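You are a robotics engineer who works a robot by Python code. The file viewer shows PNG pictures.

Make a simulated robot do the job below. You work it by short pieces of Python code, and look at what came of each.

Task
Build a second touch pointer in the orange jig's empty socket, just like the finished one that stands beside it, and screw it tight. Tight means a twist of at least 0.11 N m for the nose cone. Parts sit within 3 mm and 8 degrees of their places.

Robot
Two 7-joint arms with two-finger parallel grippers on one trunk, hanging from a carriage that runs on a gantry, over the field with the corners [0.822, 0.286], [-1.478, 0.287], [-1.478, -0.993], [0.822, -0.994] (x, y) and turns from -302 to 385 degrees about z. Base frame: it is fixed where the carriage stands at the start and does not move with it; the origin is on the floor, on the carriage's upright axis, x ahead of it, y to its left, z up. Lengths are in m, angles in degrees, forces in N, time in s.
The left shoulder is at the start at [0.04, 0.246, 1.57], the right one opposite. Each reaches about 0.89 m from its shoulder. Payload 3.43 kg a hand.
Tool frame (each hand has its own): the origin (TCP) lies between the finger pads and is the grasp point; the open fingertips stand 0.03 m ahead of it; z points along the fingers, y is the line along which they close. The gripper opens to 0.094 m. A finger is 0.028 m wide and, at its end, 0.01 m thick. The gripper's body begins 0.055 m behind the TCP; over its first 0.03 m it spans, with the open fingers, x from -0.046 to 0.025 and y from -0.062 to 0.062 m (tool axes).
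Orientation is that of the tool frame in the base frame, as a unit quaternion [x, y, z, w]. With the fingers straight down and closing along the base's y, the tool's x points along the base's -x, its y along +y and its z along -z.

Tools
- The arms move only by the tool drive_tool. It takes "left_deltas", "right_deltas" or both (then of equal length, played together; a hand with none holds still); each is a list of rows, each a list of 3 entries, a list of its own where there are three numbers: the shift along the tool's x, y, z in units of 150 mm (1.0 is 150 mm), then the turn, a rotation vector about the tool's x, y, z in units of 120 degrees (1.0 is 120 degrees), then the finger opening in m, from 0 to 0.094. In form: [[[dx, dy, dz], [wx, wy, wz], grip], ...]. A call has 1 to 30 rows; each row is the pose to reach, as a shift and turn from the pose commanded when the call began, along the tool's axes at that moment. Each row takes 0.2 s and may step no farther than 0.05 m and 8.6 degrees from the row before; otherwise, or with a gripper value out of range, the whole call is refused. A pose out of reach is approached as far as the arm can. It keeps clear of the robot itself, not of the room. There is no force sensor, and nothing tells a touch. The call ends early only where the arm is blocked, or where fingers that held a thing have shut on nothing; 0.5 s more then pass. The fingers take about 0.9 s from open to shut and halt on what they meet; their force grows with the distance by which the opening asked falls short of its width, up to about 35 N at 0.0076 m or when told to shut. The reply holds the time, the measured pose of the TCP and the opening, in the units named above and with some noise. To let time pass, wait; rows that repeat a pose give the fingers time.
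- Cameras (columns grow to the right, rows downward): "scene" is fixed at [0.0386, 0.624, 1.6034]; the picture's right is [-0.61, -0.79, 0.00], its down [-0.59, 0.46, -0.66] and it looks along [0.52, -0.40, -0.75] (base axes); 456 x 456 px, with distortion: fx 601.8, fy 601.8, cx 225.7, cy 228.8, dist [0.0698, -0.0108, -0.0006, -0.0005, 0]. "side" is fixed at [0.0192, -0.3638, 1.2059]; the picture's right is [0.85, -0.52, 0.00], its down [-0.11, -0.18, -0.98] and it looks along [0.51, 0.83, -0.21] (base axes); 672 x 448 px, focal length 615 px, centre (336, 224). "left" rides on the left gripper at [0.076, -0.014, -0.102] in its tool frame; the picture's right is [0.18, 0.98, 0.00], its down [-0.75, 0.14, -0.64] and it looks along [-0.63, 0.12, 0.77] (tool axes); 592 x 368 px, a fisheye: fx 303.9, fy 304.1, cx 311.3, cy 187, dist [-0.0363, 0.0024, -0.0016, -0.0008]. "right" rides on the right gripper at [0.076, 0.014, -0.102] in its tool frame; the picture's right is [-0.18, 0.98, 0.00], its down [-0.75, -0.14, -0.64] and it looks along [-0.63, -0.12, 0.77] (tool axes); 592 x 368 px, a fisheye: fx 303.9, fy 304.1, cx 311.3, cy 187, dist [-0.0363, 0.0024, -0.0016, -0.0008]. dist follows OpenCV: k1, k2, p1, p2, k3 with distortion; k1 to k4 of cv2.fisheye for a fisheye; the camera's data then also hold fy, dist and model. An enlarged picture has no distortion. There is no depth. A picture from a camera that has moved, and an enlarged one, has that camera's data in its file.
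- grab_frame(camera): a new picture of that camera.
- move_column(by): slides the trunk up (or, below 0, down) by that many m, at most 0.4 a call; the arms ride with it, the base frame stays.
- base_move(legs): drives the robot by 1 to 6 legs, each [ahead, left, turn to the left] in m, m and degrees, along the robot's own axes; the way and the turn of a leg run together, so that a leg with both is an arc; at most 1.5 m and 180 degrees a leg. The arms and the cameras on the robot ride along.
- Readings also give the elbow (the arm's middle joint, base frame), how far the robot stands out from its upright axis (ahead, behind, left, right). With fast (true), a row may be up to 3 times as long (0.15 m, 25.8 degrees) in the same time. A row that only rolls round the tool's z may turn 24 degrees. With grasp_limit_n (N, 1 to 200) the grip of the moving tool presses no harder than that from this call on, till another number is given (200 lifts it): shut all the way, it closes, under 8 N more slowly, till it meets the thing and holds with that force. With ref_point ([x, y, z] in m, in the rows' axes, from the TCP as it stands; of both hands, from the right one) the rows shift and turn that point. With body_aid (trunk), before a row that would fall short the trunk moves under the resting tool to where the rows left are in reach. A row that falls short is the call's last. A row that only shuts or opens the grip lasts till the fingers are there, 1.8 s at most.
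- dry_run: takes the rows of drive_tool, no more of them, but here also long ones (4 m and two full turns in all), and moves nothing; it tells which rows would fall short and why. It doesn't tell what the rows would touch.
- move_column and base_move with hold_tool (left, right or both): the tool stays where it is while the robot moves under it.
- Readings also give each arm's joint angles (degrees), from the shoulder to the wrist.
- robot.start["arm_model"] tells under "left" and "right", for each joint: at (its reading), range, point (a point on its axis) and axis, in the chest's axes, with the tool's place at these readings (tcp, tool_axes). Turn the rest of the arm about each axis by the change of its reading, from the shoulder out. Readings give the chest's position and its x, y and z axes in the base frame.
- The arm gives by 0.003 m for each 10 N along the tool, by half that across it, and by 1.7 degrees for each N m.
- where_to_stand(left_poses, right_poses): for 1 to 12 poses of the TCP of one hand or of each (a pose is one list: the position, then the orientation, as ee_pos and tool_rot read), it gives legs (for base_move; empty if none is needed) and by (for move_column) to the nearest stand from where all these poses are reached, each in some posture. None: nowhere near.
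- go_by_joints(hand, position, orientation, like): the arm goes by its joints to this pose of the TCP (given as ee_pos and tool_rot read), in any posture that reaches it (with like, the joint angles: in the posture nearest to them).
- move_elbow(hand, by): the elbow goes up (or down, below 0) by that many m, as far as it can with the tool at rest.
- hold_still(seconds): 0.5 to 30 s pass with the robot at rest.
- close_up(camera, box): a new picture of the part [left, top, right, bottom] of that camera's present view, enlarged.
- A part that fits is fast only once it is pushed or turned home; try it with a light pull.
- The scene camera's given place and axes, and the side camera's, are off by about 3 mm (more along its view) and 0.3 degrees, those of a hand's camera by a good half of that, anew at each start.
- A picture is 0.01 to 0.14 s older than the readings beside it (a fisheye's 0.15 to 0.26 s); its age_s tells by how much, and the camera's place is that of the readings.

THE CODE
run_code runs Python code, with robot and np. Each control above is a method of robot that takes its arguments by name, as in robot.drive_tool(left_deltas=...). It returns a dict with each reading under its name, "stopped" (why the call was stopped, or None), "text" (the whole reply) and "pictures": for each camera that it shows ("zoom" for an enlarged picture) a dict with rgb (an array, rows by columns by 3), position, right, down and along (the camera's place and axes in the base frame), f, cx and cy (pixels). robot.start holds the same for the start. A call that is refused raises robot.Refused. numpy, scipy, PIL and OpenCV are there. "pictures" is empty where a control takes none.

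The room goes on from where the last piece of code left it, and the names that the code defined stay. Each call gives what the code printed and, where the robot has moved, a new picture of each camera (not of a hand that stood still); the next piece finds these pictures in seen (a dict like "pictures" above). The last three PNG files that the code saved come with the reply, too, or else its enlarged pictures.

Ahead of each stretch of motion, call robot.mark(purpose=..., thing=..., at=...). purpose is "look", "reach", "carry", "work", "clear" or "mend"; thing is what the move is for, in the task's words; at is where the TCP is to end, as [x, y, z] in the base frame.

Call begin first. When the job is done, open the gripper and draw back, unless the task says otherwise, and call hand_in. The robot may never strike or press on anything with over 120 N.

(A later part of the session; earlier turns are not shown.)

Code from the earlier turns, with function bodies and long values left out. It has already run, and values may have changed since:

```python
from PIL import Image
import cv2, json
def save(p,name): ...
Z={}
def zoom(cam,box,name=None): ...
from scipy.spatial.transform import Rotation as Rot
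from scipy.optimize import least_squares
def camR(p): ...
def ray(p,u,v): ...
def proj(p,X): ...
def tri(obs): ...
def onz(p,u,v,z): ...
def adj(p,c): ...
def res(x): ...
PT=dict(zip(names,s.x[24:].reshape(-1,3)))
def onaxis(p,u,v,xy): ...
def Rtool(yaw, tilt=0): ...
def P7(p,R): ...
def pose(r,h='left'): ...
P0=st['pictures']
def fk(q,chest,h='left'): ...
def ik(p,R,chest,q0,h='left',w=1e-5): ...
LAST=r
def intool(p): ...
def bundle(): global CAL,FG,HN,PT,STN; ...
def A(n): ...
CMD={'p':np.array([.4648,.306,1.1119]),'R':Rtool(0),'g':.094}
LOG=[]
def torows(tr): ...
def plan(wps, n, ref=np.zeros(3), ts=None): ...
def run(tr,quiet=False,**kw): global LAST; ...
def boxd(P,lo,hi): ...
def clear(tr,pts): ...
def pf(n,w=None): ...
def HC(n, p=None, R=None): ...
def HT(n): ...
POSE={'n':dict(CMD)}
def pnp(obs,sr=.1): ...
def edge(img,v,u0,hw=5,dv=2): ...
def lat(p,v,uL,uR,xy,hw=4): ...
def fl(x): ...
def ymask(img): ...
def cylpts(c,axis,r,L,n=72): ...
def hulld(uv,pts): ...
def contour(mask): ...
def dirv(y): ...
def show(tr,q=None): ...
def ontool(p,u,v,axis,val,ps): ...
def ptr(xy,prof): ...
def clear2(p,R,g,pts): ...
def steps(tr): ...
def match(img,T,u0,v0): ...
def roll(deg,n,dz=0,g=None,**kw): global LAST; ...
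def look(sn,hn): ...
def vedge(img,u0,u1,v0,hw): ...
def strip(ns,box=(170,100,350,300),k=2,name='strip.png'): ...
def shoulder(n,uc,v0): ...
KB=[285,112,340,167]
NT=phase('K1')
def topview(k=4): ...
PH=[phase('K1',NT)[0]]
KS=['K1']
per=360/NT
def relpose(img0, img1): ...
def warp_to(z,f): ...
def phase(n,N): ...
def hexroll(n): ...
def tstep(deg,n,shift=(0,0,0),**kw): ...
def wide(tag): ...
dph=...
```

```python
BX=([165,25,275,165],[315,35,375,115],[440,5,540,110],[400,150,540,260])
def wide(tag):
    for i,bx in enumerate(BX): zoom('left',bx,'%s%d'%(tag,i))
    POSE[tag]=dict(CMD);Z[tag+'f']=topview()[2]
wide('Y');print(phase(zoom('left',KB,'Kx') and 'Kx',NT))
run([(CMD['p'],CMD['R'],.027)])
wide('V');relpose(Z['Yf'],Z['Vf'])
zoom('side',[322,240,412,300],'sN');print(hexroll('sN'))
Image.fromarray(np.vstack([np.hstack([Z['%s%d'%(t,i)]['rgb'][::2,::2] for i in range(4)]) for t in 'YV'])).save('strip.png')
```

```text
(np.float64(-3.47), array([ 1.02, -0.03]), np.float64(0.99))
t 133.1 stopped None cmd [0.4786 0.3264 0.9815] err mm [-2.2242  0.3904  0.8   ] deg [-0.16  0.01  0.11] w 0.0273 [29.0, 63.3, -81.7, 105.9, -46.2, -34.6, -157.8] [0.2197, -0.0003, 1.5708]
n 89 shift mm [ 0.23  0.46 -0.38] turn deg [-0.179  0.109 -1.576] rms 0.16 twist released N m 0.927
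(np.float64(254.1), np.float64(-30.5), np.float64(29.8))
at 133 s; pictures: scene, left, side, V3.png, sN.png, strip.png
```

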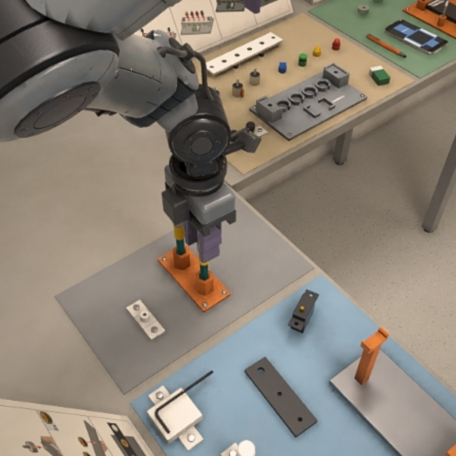

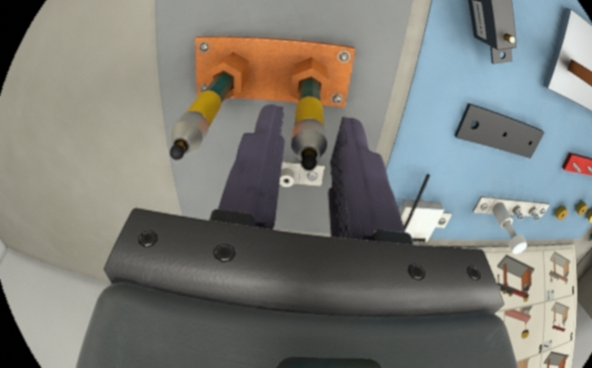

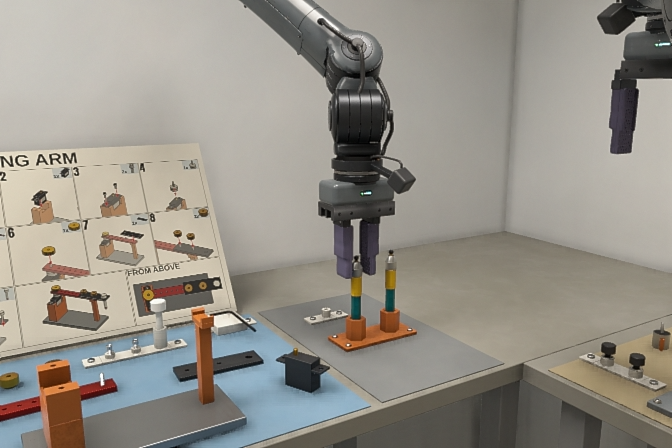

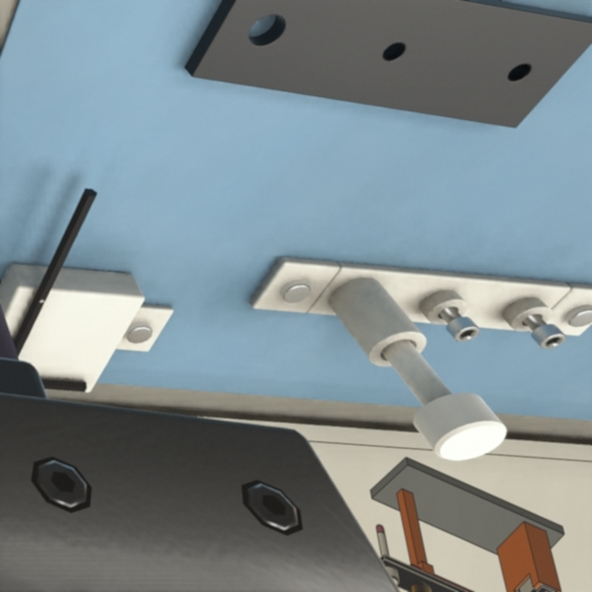

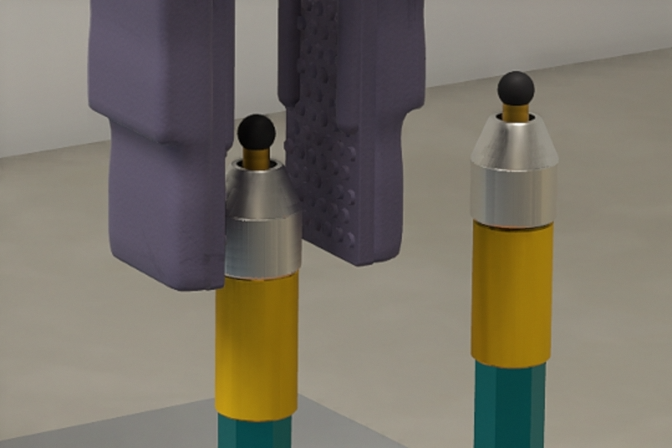

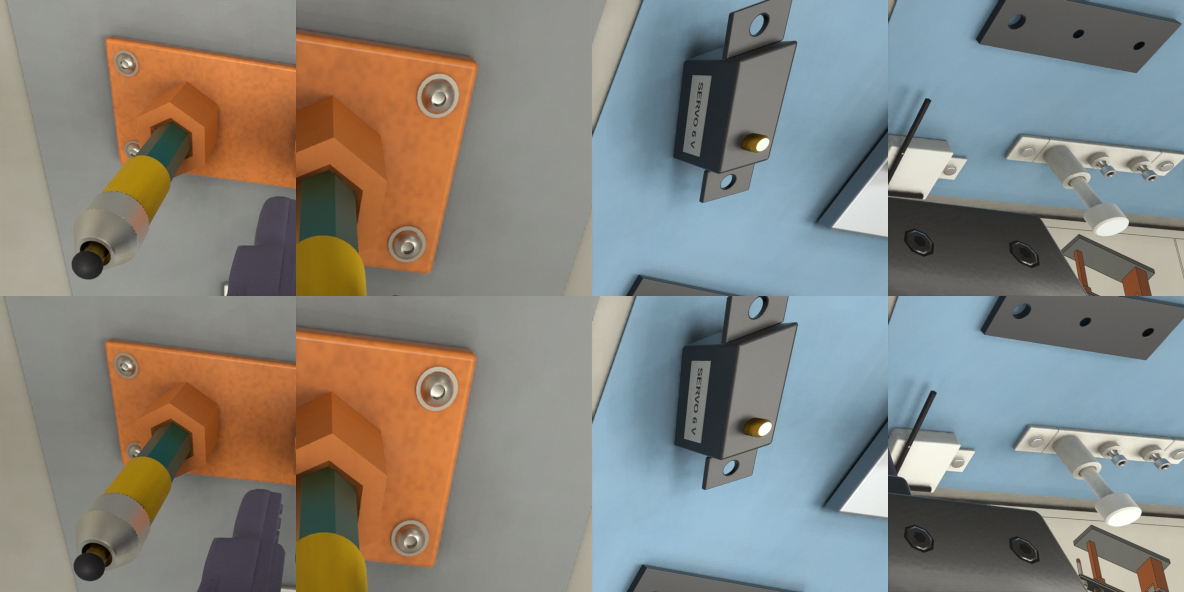

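```python
zoom('left',KB,'Kx');ph=phase('Kx',NT);print(ph)
off=np.r_[(ph[1]-[.3,-.07])/1000,0]
cx=CMD['p']+CMD['R'].apply(off);print(cx)
tr=plan([(cx,CMD['R']*Rot.from_euler('z',-70,degrees=True),.027)],12);print(steps(tr))
tr+=[(tr[-1][0],tr[-1][1],.027),(tr[-1][0],tr[-1][1],0.0)]
run(tr,grasp_limit_n=30)
FR=[(dict(CMD),topview(6)[2])]
zoom('left',KB,'K20');KS.append('K20');ph=phase('K20',NT);PH.append(ph[0]);zoom('side',[322,240,412,300],'sO');print(ph,hexroll('sO'))
```

```text
(np.float64(2.84), array([0.86, 0.31]), np.float64(0.99))
[0.4782 0.3259 0.9815]
(np.float64(7.519521918088826e-05), np.float64(7.777777777777798))
t 136.7 stopped None cmd [0.4782 0.3259 0.9815] err mm [-1.106   1.2225 -0.1   ] deg [-0.06  0.25 -0.01] w 0.0162 [22.5, 62.7, -73.1, 105.7, -48.9, -36.1, -89.6] [0.2212, -0.0005, 1.569]
(np.float64(-1.8), array([-0.38, -0.1 ]), np.float64(0.98)) (np.float64(254.0), np.float64(-30.6), np.float64(30.1))
at 137 s; pictures: scene, left, side, Kx.png, K20.png, sO.png
```

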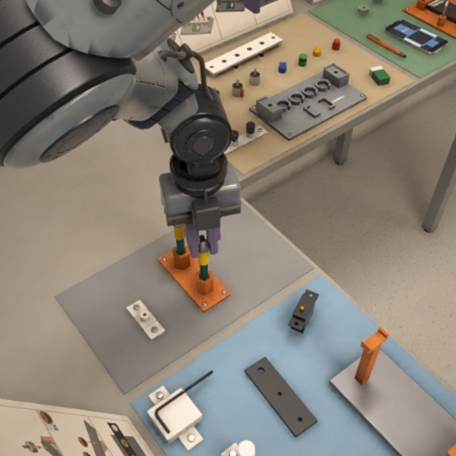

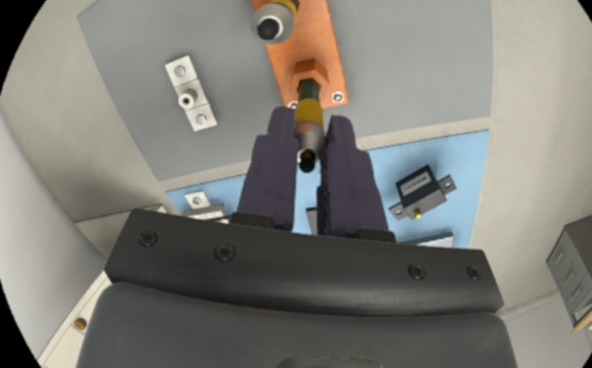

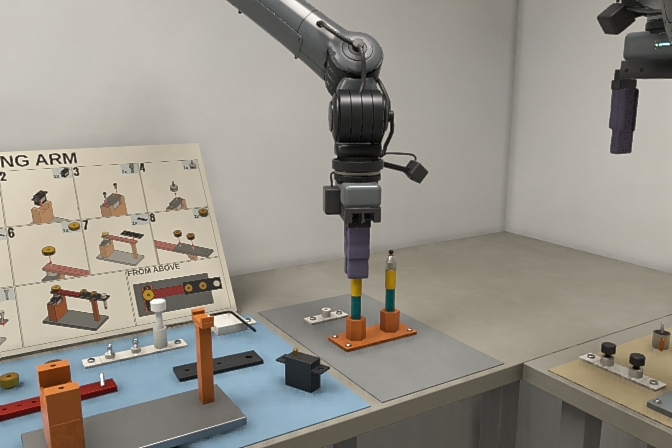

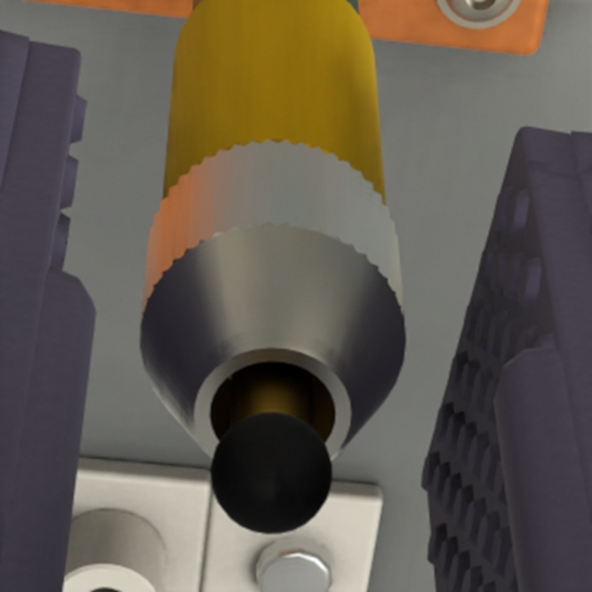

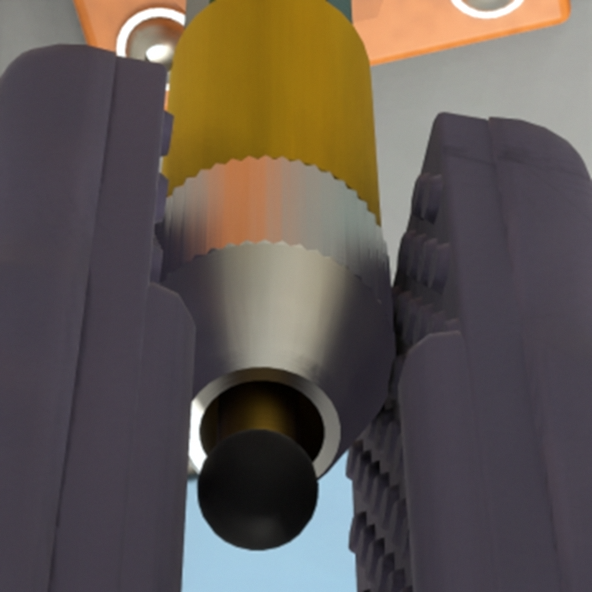

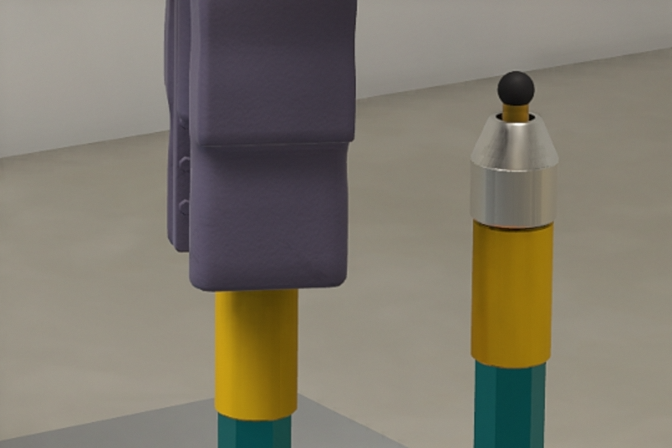

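```python
def sfm(f0,f1):
    (c0,img0),(c1,img1)=f0,f1;base=P0['left'];h0=HC(base,c0['p'],c0['R']);h1=HC(base,c1['p'],c1['R'])
    K=np.array([[base['f'],0,base['cx']],[0,base['fy'],base['cy']],[0,0,1.]])
    def rays(h,uv):
        x=cv2.fisheye.undistortPoints(np.array(uv,float)[None],K,np.array(base['dist']))[0];d=np.c_[x,np.ones(len(x))]@camR(h).T;return d/np.linalg.norm(d,axis=1)[:,None]
    def mp(uv):
        d=rays(h0,uv);t=np.where(d[:,2]<-.2,(.858-h0['position'][2])/np.minimum(d[:,2],-.2),1.1);return proj(h1,h0['position']+d*t[:,None]),d,t
    vv,uu=np.mgrid[0:368,0:592];M=mp(np.c_[uu.ravel(),vv.ravel()])[0].astype(np.float32);mx,my=M[:,0].reshape(uu.shape),M[:,1].reshape(uu.shape)
    m=np.full((368,592),255,np.uint8);m[195:,80:535]=0;m[95:,215:400]=0;m[55:,280:338]=0;m[np.hypot(uu-311,vv-187)>275]=0;m[:6]=0;m[-6:]=0;m[:,-6:]=0
    m=cv2.erode(m&cv2.remap(m,mx,my,cv2.INTER_NEAREST),np.ones((15,15),np.uint8))
    g0=cv2.cvtColor(img0,cv2.COLOR_RGB2GRAY);g1=cv2.remap(cv2.cvtColor(img1,cv2.COLOR_RGB2GRAY),mx,my,cv2.INTER_CUBIC);g1*=g0[m>0].mean()/g1[m>0].mean()
    hp=lambda g:np.clip(128+1.5*(g-cv2.GaussianBlur(g,(0,0),4)),0,255).astype(np.uint8)
    a,b=hp(g0),hp(g1);p0=cv2.goodFeaturesToTrack(a,120,.01,5,mask=m);p1,stt,_=cv2.calcOpticalFlowPyrLK(a,b,p0,None,winSize=(11,11),maxLevel=2,criteria=(3,50,.001))
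    ok=stt[:,0]==1;p0=p0[ok,0];p1=p1[ok,0];d0=mp(p0)[1];d1=rays(h1,mp(p1)[0])
    def f(x):
        Rr=Rot.from_rotvec(x[3:]);o1=c1['p']+x[:3]+Rr.apply(h1['position']-c1['p']);t=o1-h0['position'];n=np.cross(t,d0);n/=np.linalg.norm(n,axis=1)[:,None]
        return np.r_[(n*Rr.apply(d1)).sum(1)*304/.08,x[:3]/.0005,x[3:5]/np.radians(.1)]
    s=least_squares(f,np.zeros(6),x_scale=1e-3,loss='cauchy',f_scale=1.5);sd=np.sqrt(np.diag(np.linalg.inv(s.jac.T@s.jac)))
    print('n',len(d0),'shift',(s.x[:3]*1000).round(2),'turn',np.degrees(s.x[3:]).round(3),'+-',np.degrees(sd[5]).round(3),'med res px',(np.median(abs(s.fun))*.08).round(3),'twist N m',round(np.degrees(s.x[5])/1.7,3))
    return np.degrees(s.x[5])
AXO=np.array([-.0004,0,0])
def tstep2(deg,n):
    tr=plan([(CMD['p']+CMD['R'].apply(AXO),CMD['R']*Rot.from_euler('z',deg,degrees=True),0)],n,AXO);tr+=[tr[-1]]*2
    run(tr);FR.append((dict(CMD),topview(6)[2]))
    nm='K%d'%(len(KS)+1);zoom('left',KB,nm);KS.append(nm);ph=phase(nm,NT)
    dph=(ph[0]-PH[-1]+per/2)%per-per/2;PH.append(ph[0]);zoom('side',[322,240,412,300],'sT');print(nm,ph,'phase change',round(dph,2),'full slip would be',round((-deg+per/2)%per-per/2,2),hexroll('sT'))
    sfm(FR[-2],FR[-1])
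tstep2(12,3)
```

```text
t 137.8 stopped None cmd [0.4782 0.3258 0.9815] err mm [-1.0642  1.095  -0.1   ] deg [ 0.07  0.22 -0.  ] w 0.0161 [23.8, 62.8, -74.8, 105.8, -48.5, -36.0, -101.1] [0.2212, -0.0005, 1.569]
K21 (np.float64(-2.12), array([-0.43, -0.01]), np.float64(0.98)) phase change -0.32 full slip would be 3.0 (np.float64(254.1), np.float64(-39.2), np.float64(21.3))
n 63 shift [-0.04  0.02 -0.18] turn [-0.008  0.014  0.256] +- 0.047 med res px 0.155 twist N m 0.151
at 138 s; pictures: scene, left, side, K21.png, sT.png
```

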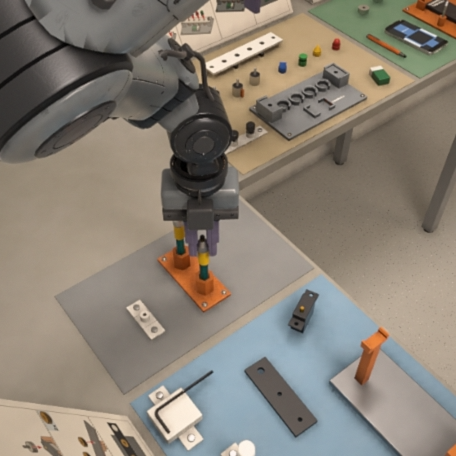

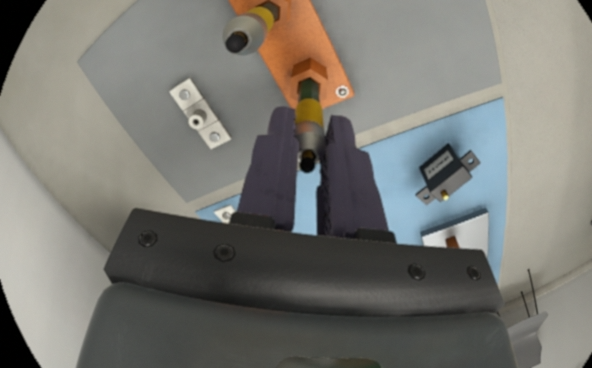

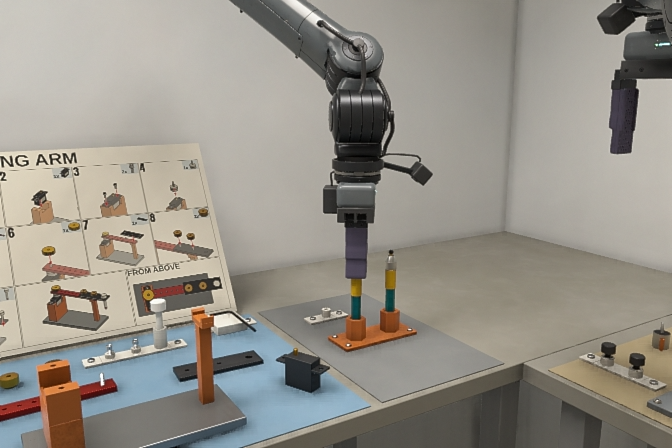

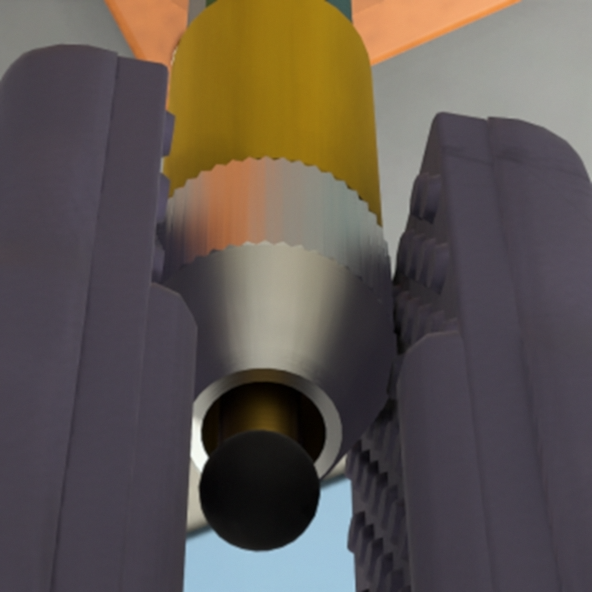

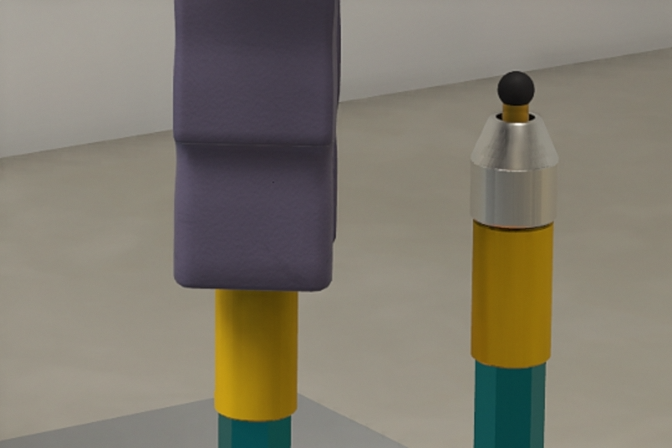

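```python
tstep2(10,3);sfm(FR[0],FR[-1])
```

```text
t 138.9 stopped None cmd [0.4781 0.3258 0.9815] err mm [-1.1185  1.0476 -0.2   ] deg [0.15 0.06 0.35] w 0.0162 [24.9, 62.8, -76.2, 105.9, -48.1, -35.9, -110.4] [0.2212, -0.0005, 1.569]
K22 (np.float64(3.43), array([-0.45, -0.02]), np.float64(0.98)) phase change -1.95 full slip would be -2.5 (np.float64(254.1), np.float64(-41.8), np.float64(20.5))
n 54 shift [-0.09  0.06 -0.11] turn [-0.01   0.013  0.344] +- 0.03 med res px 0.1 twist N m 0.202
n 51 shift [-0.16  0.08 -0.04] turn [ 0.029 -0.01   0.544] +- 0.037 med res px 0.237 twist N m 0.32
at 139 s; pictures: scene, left, side, K22.png, sT.png
```

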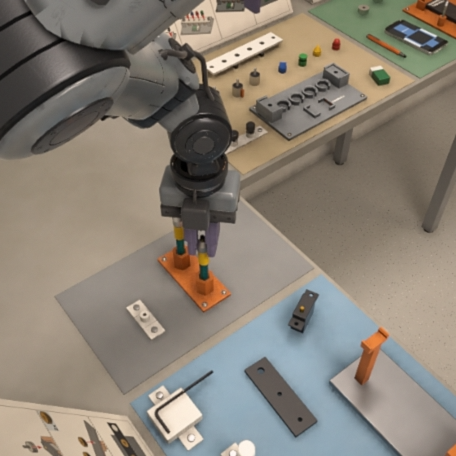

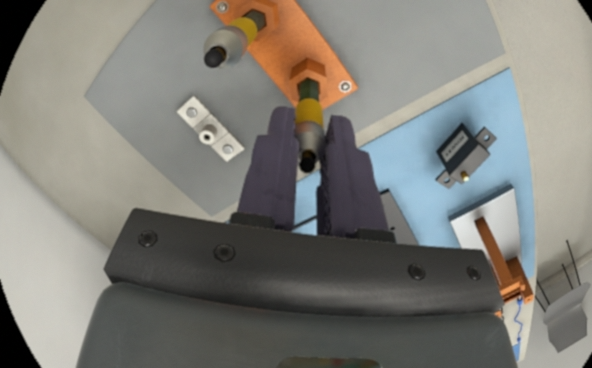

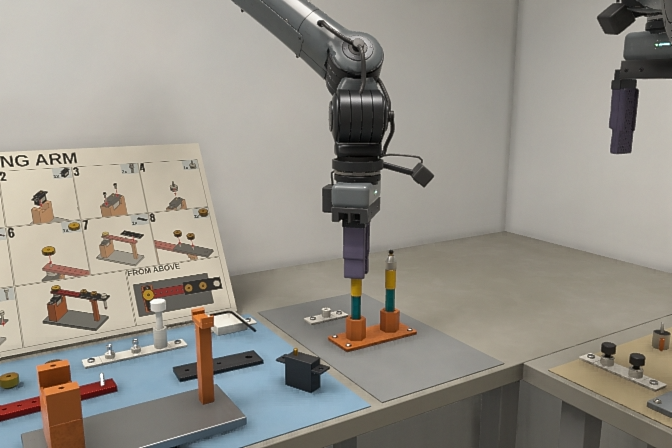

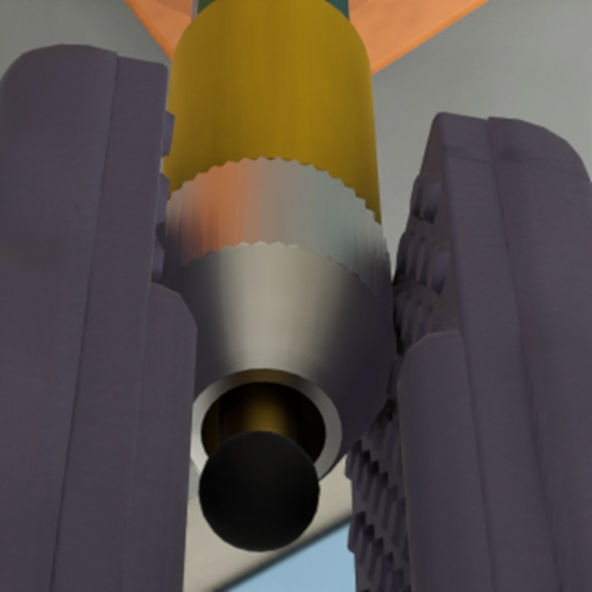

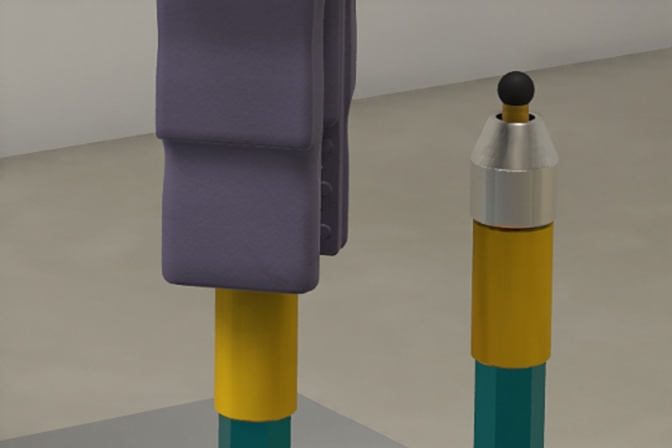

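```python
robot.mark(purpose='clear',thing='finished touch pointer',at=[0.44,0.31,1.12])
run([(CMD['p'],CMD['R'],.04)])
FR.append((dict(CMD),topview(6)[2]))
relpose(FR[-2][1],FR[-1][1]);sfm(FR[0],FR[-1])
zoom('left',KB,'Kz');zoom('side',[322,240,412,300],'sP');print(hexroll('sP'),phase('Kz',NT))
```

```text
t 139.9 stopped None cmd [0.4781 0.3258 0.9815] err mm [-1.2185  1.1476 -0.2   ] deg [ 0.2   0.17 -0.05] w 0.0399 [24.9, 62.8, -76.3, 105.9, -48.1, -35.9, -110.9] [0.2212, -0.0005, 1.569]
n 65 shift mm [-0.16 -0.09 -0.02] turn deg [ 0.048  0.01  -0.673] rms 0.108 twist released N m 0.396
n 52 shift [-0.29  0.13 -0.01] turn [ 0.053 -0.059 -0.134] +- 0.04 med res px 0.159 twist N m -0.079
(np.float64(254.1), np.float64(-38.8), np.float64(22.1)) (np.float64(1.05), array([-0.33, -0.03]), np.float64(0.98))
at 140 s; pictures: scene, left, side, Kz.png, sP.png
```

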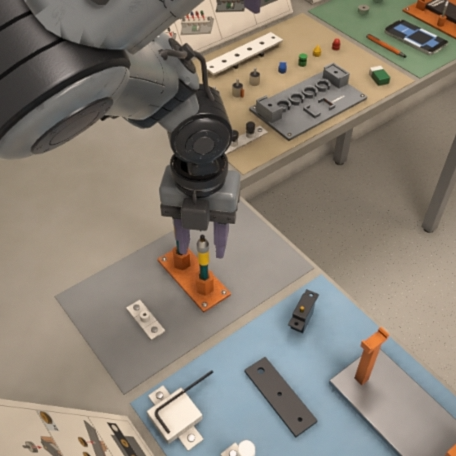

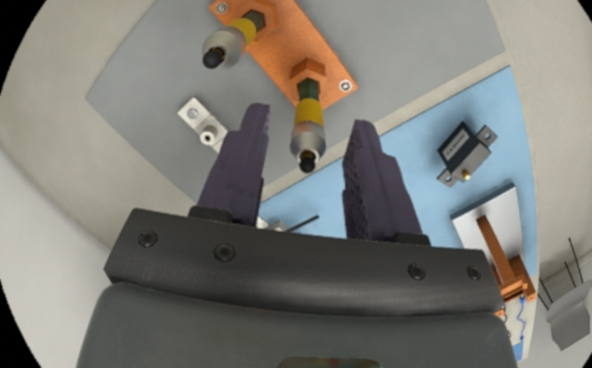

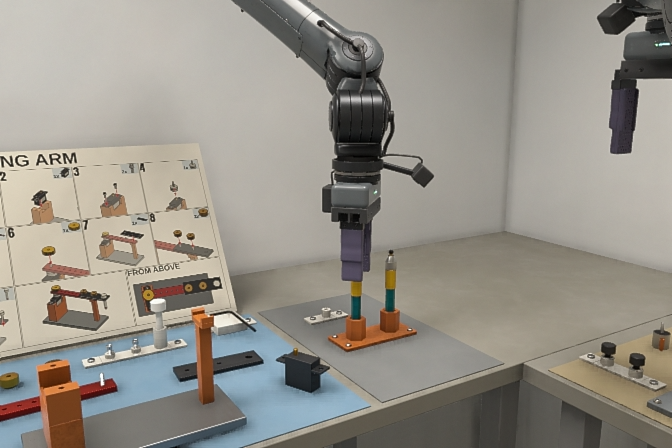

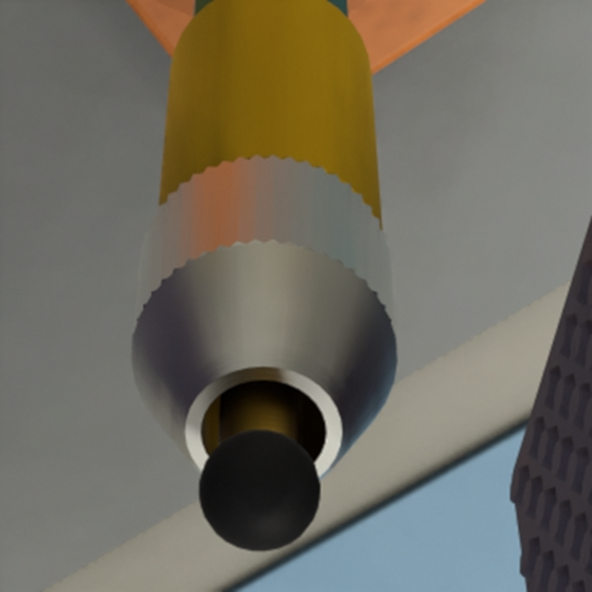

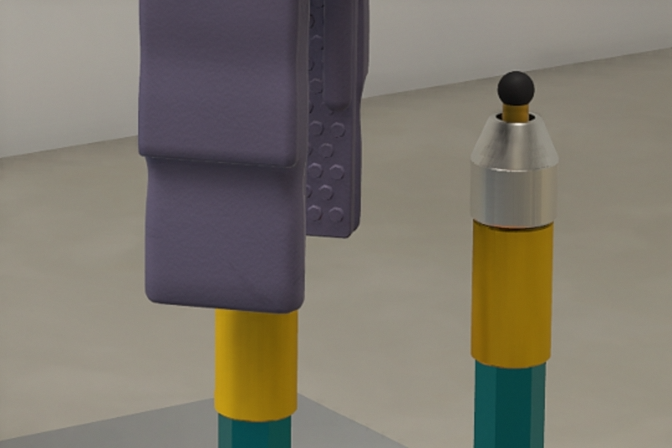

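```python
robot.mark(purpose='work',thing='touch pointer: square it in the socket',at=fl(CMD['p']))
run([(CMD['p'],CMD['R'],0.0)],grasp_limit_n=5)
FR=[(dict(CMD),topview(6)[2])]
zoom('left',KB,'K23');KS.append('K23');ph=phase('K23',NT);PH.append(ph[0]);zoom('side',[322,240,412,300],'sO');print(ph,hexroll('sO'))
if LAST['left_width']<.0178: tstep2(-11,4)
```

```text
t 142.2 stopped None cmd [0.4781 0.3258 0.9815] err mm [-1.1185  1.0476 -0.2   ] deg [ 0.2   0.17 -0.05] w 0.0166 [24.9, 62.8, -76.3, 105.9, -48.1, -35.9, -110.9] [0.2212, -0.0005, 1.569]
(np.float64(-3.34), array([-0.4 , -0.02]), np.float64(0.98)) (np.float64(254.0), np.float64(-34.1), np.float64(26.9))
t 143.5 stopped None cmd [0.4782 0.3258 0.9815] err mm [-0.9683  0.9893 -0.2   ] deg [ 0.18  0.18 -0.17] w 0.0167 [23.6, 62.7, -74.5, 105.8, -48.5, -36.1, -100.3] [0.2212, -0.0005, 1.569]
K24 (np.float64(-3.32), array([-0.4 , -0.01]), np.float64(0.98)) phase change 0.02 full slip would be 3.5 (np.float64(255.1), np.float64(-23.3), np.float64(37.3))
n 51 shift [ 0.2  -0.12  0.04] turn [-0.188  0.038  0.115] +- 0.034 med res px 0.078 twist N m 0.068
at 144 s; pictures: scene, left, side, sO.png, K24.png, sT.png
```

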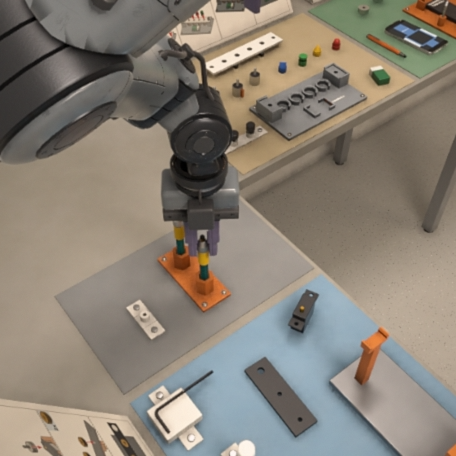

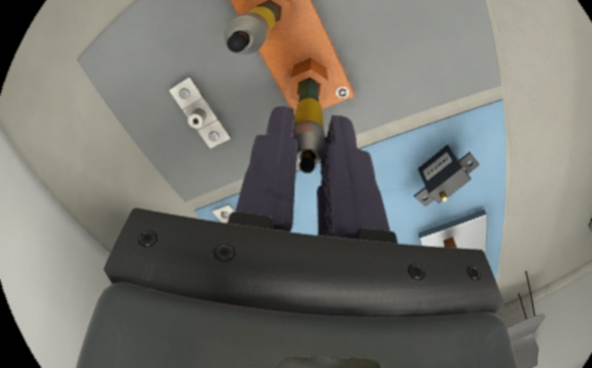

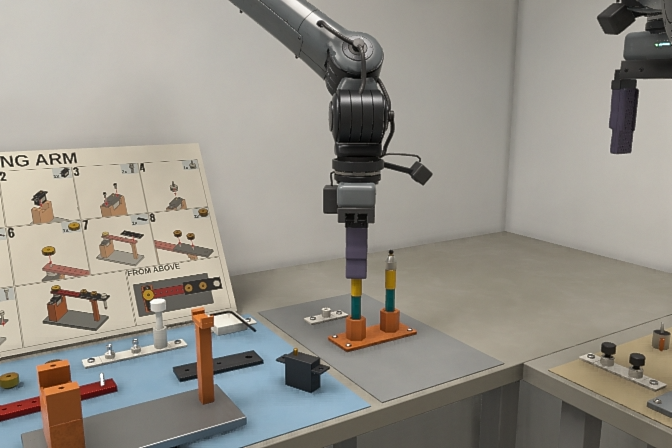

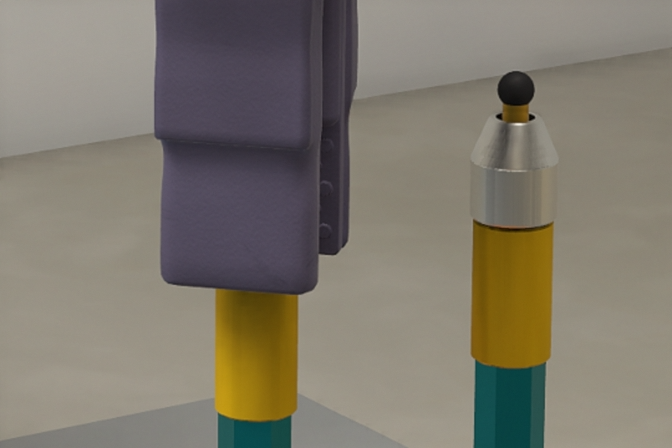

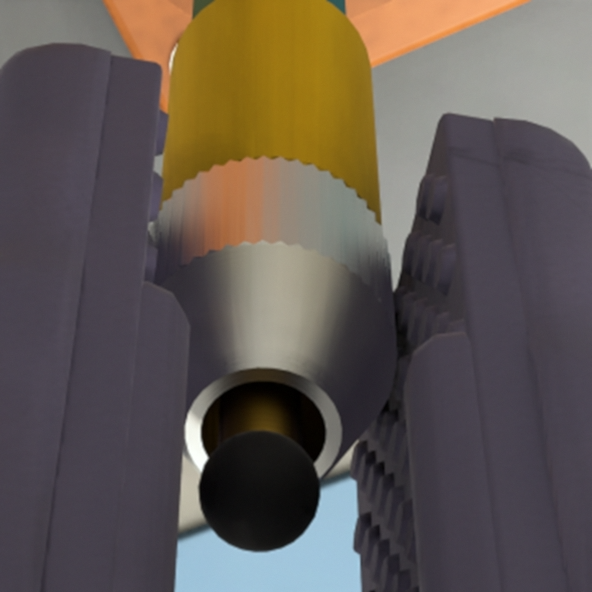

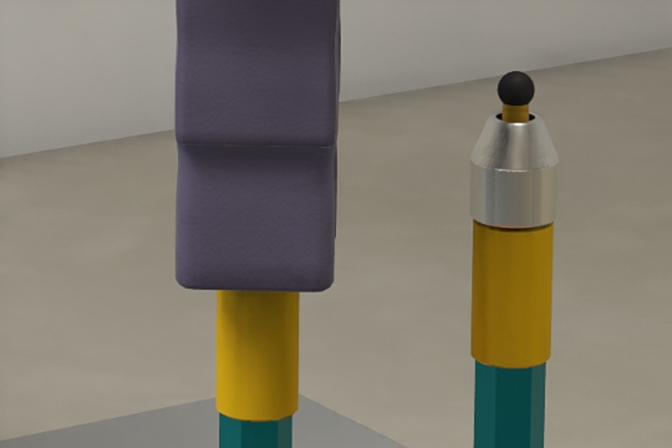

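```python
top=CMD['p']+[0,0,.115]
robot.mark(purpose='clear',thing='finished touch pointer',at=fl(top))
run([(CMD['p'],CMD['R'],.04)])
tr=plan([(CMD['p']+[0,0,.05],CMD['R'],.04),(top,CMD['R'],.08)],11)
d=robot.dry_run(left_deltas=torows(tr))['text'];print(d)
if d.startswith('every'):
    run(tr+[tr[-1]])
zoom('side',[322,240,412,300],'sQ');zoom('side',[305,243,455,358],'sR');zoom('scene',[135,195,255,315],'cR')
print(hexroll('sQ'));p=A('sQ')
for n,v in (('sI',218),('sQ',220)): print(n,shoulder(n,257,v),vedge(Z[n]['rgb'],250,265,v+59,3),vedge(Z[n]['rgb'],250,265,420,5))
```

```text
t 144.3 stopped None cmd [0.4782 0.3258 0.9815] err mm [-0.9683  0.9893 -0.2   ] deg [ 0.18  0.18 -0.17] w 0.0396 [23.6, 62.7, -74.5, 105.8, -48.5, -36.1, -100.4] [0.2212, -0.0005, 1.569]
every row is in reach
t 147.3 stopped None cmd [0.4782 0.3258 1.0965] err mm [-1.3683 -0.0107 -0.2   ] deg [ 0.15 -0.29 -0.17] w 0.0809 [30.2, 72.1, -68.6, 125.2, -67.1, -33.7, -82.5] [0.2212, -0.0005, 1.569]
(np.float64(255.2), np.float64(-23.4), np.float64(37.4))
sI 218 277.43 420.74
sQ 220 279.12 420.62
at 147 s; pictures: scene, left, side, sQ.png, sR.png, cR.png
```

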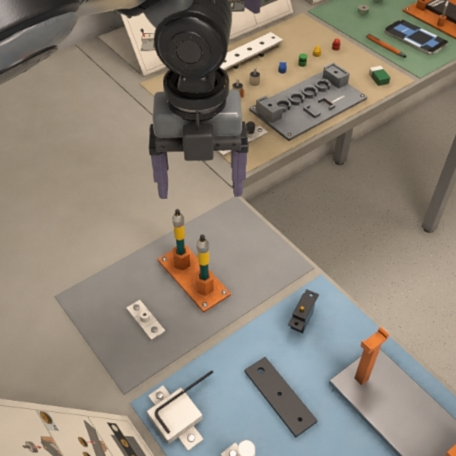

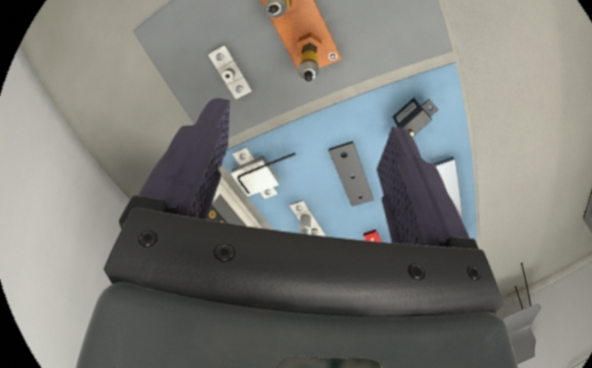

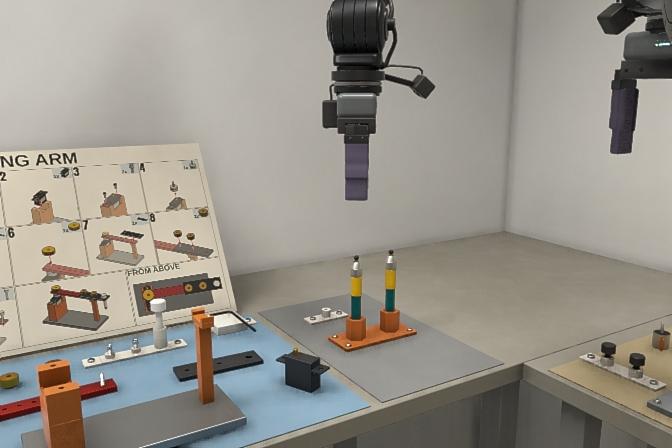

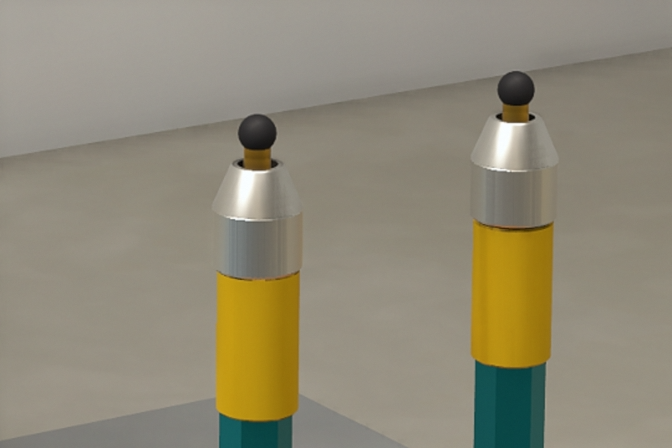

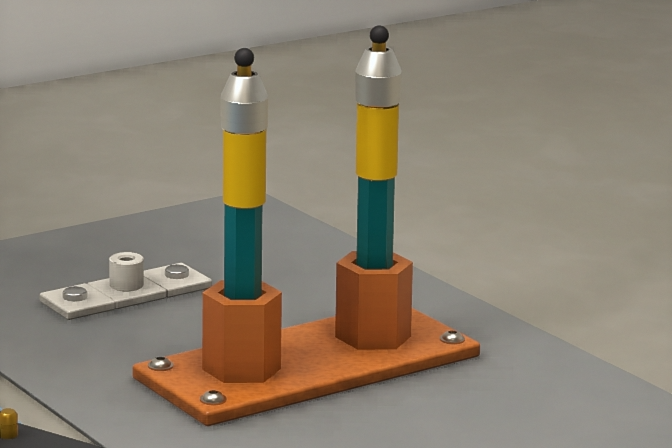

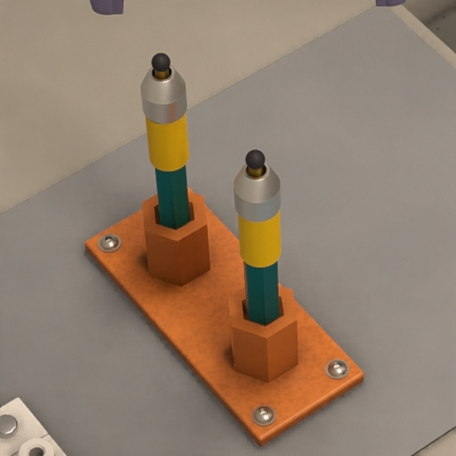

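```python
p=A('sQ');c=A('cR')
bn=tri([(p,257.5,132),(c,255.5,159)])[0];bf=tri([(p,516,88.5),(c,161,62.5)])[0]
print('new ball',bn,'finished',bf,'diff less socket pitch mm',(bn-bf+[.06,0,0])*1000)
print('cone tops',onaxis(p,258,164,bn[:2]),onaxis(p,516,117,bf[:2]),'sleeve bottoms',onaxis(p,298,411,bn[:2]),onaxis(p,551,357,bf[:2]))
out=[]
for k in ('scene','side'):
    a=P0[k]['rgb'].astype(float);b=seen[k]['rgb'].astype(float);b*=np.median(a/np.maximum(b,1))
    out.append(np.clip(abs(a-b)*3,0,255).astype(np.uint8)[:448])
Image.fromarray(np.hstack(out)).save('diff.png')
```

```text
new ball [0.4773 0.3259 0.9769] finished [0.5371 0.3258 0.9769] diff less socket pitch mm [0.2776 0.0469 0.0319]
cone tops (np.float64(0.9707), 0.0001) (np.float64(0.9713), 0.0002) sleeve bottoms (np.float64(0.9224), 0.008) (np.float64(0.9229), 0.0079)
at 147 s; pictures: diff.png
```

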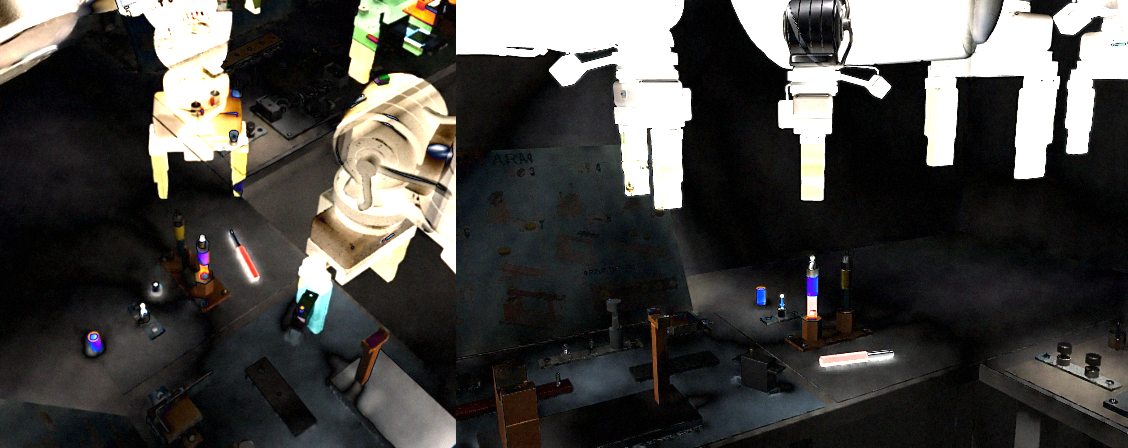

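Request:
hand_in()

```text
Handed in.
```

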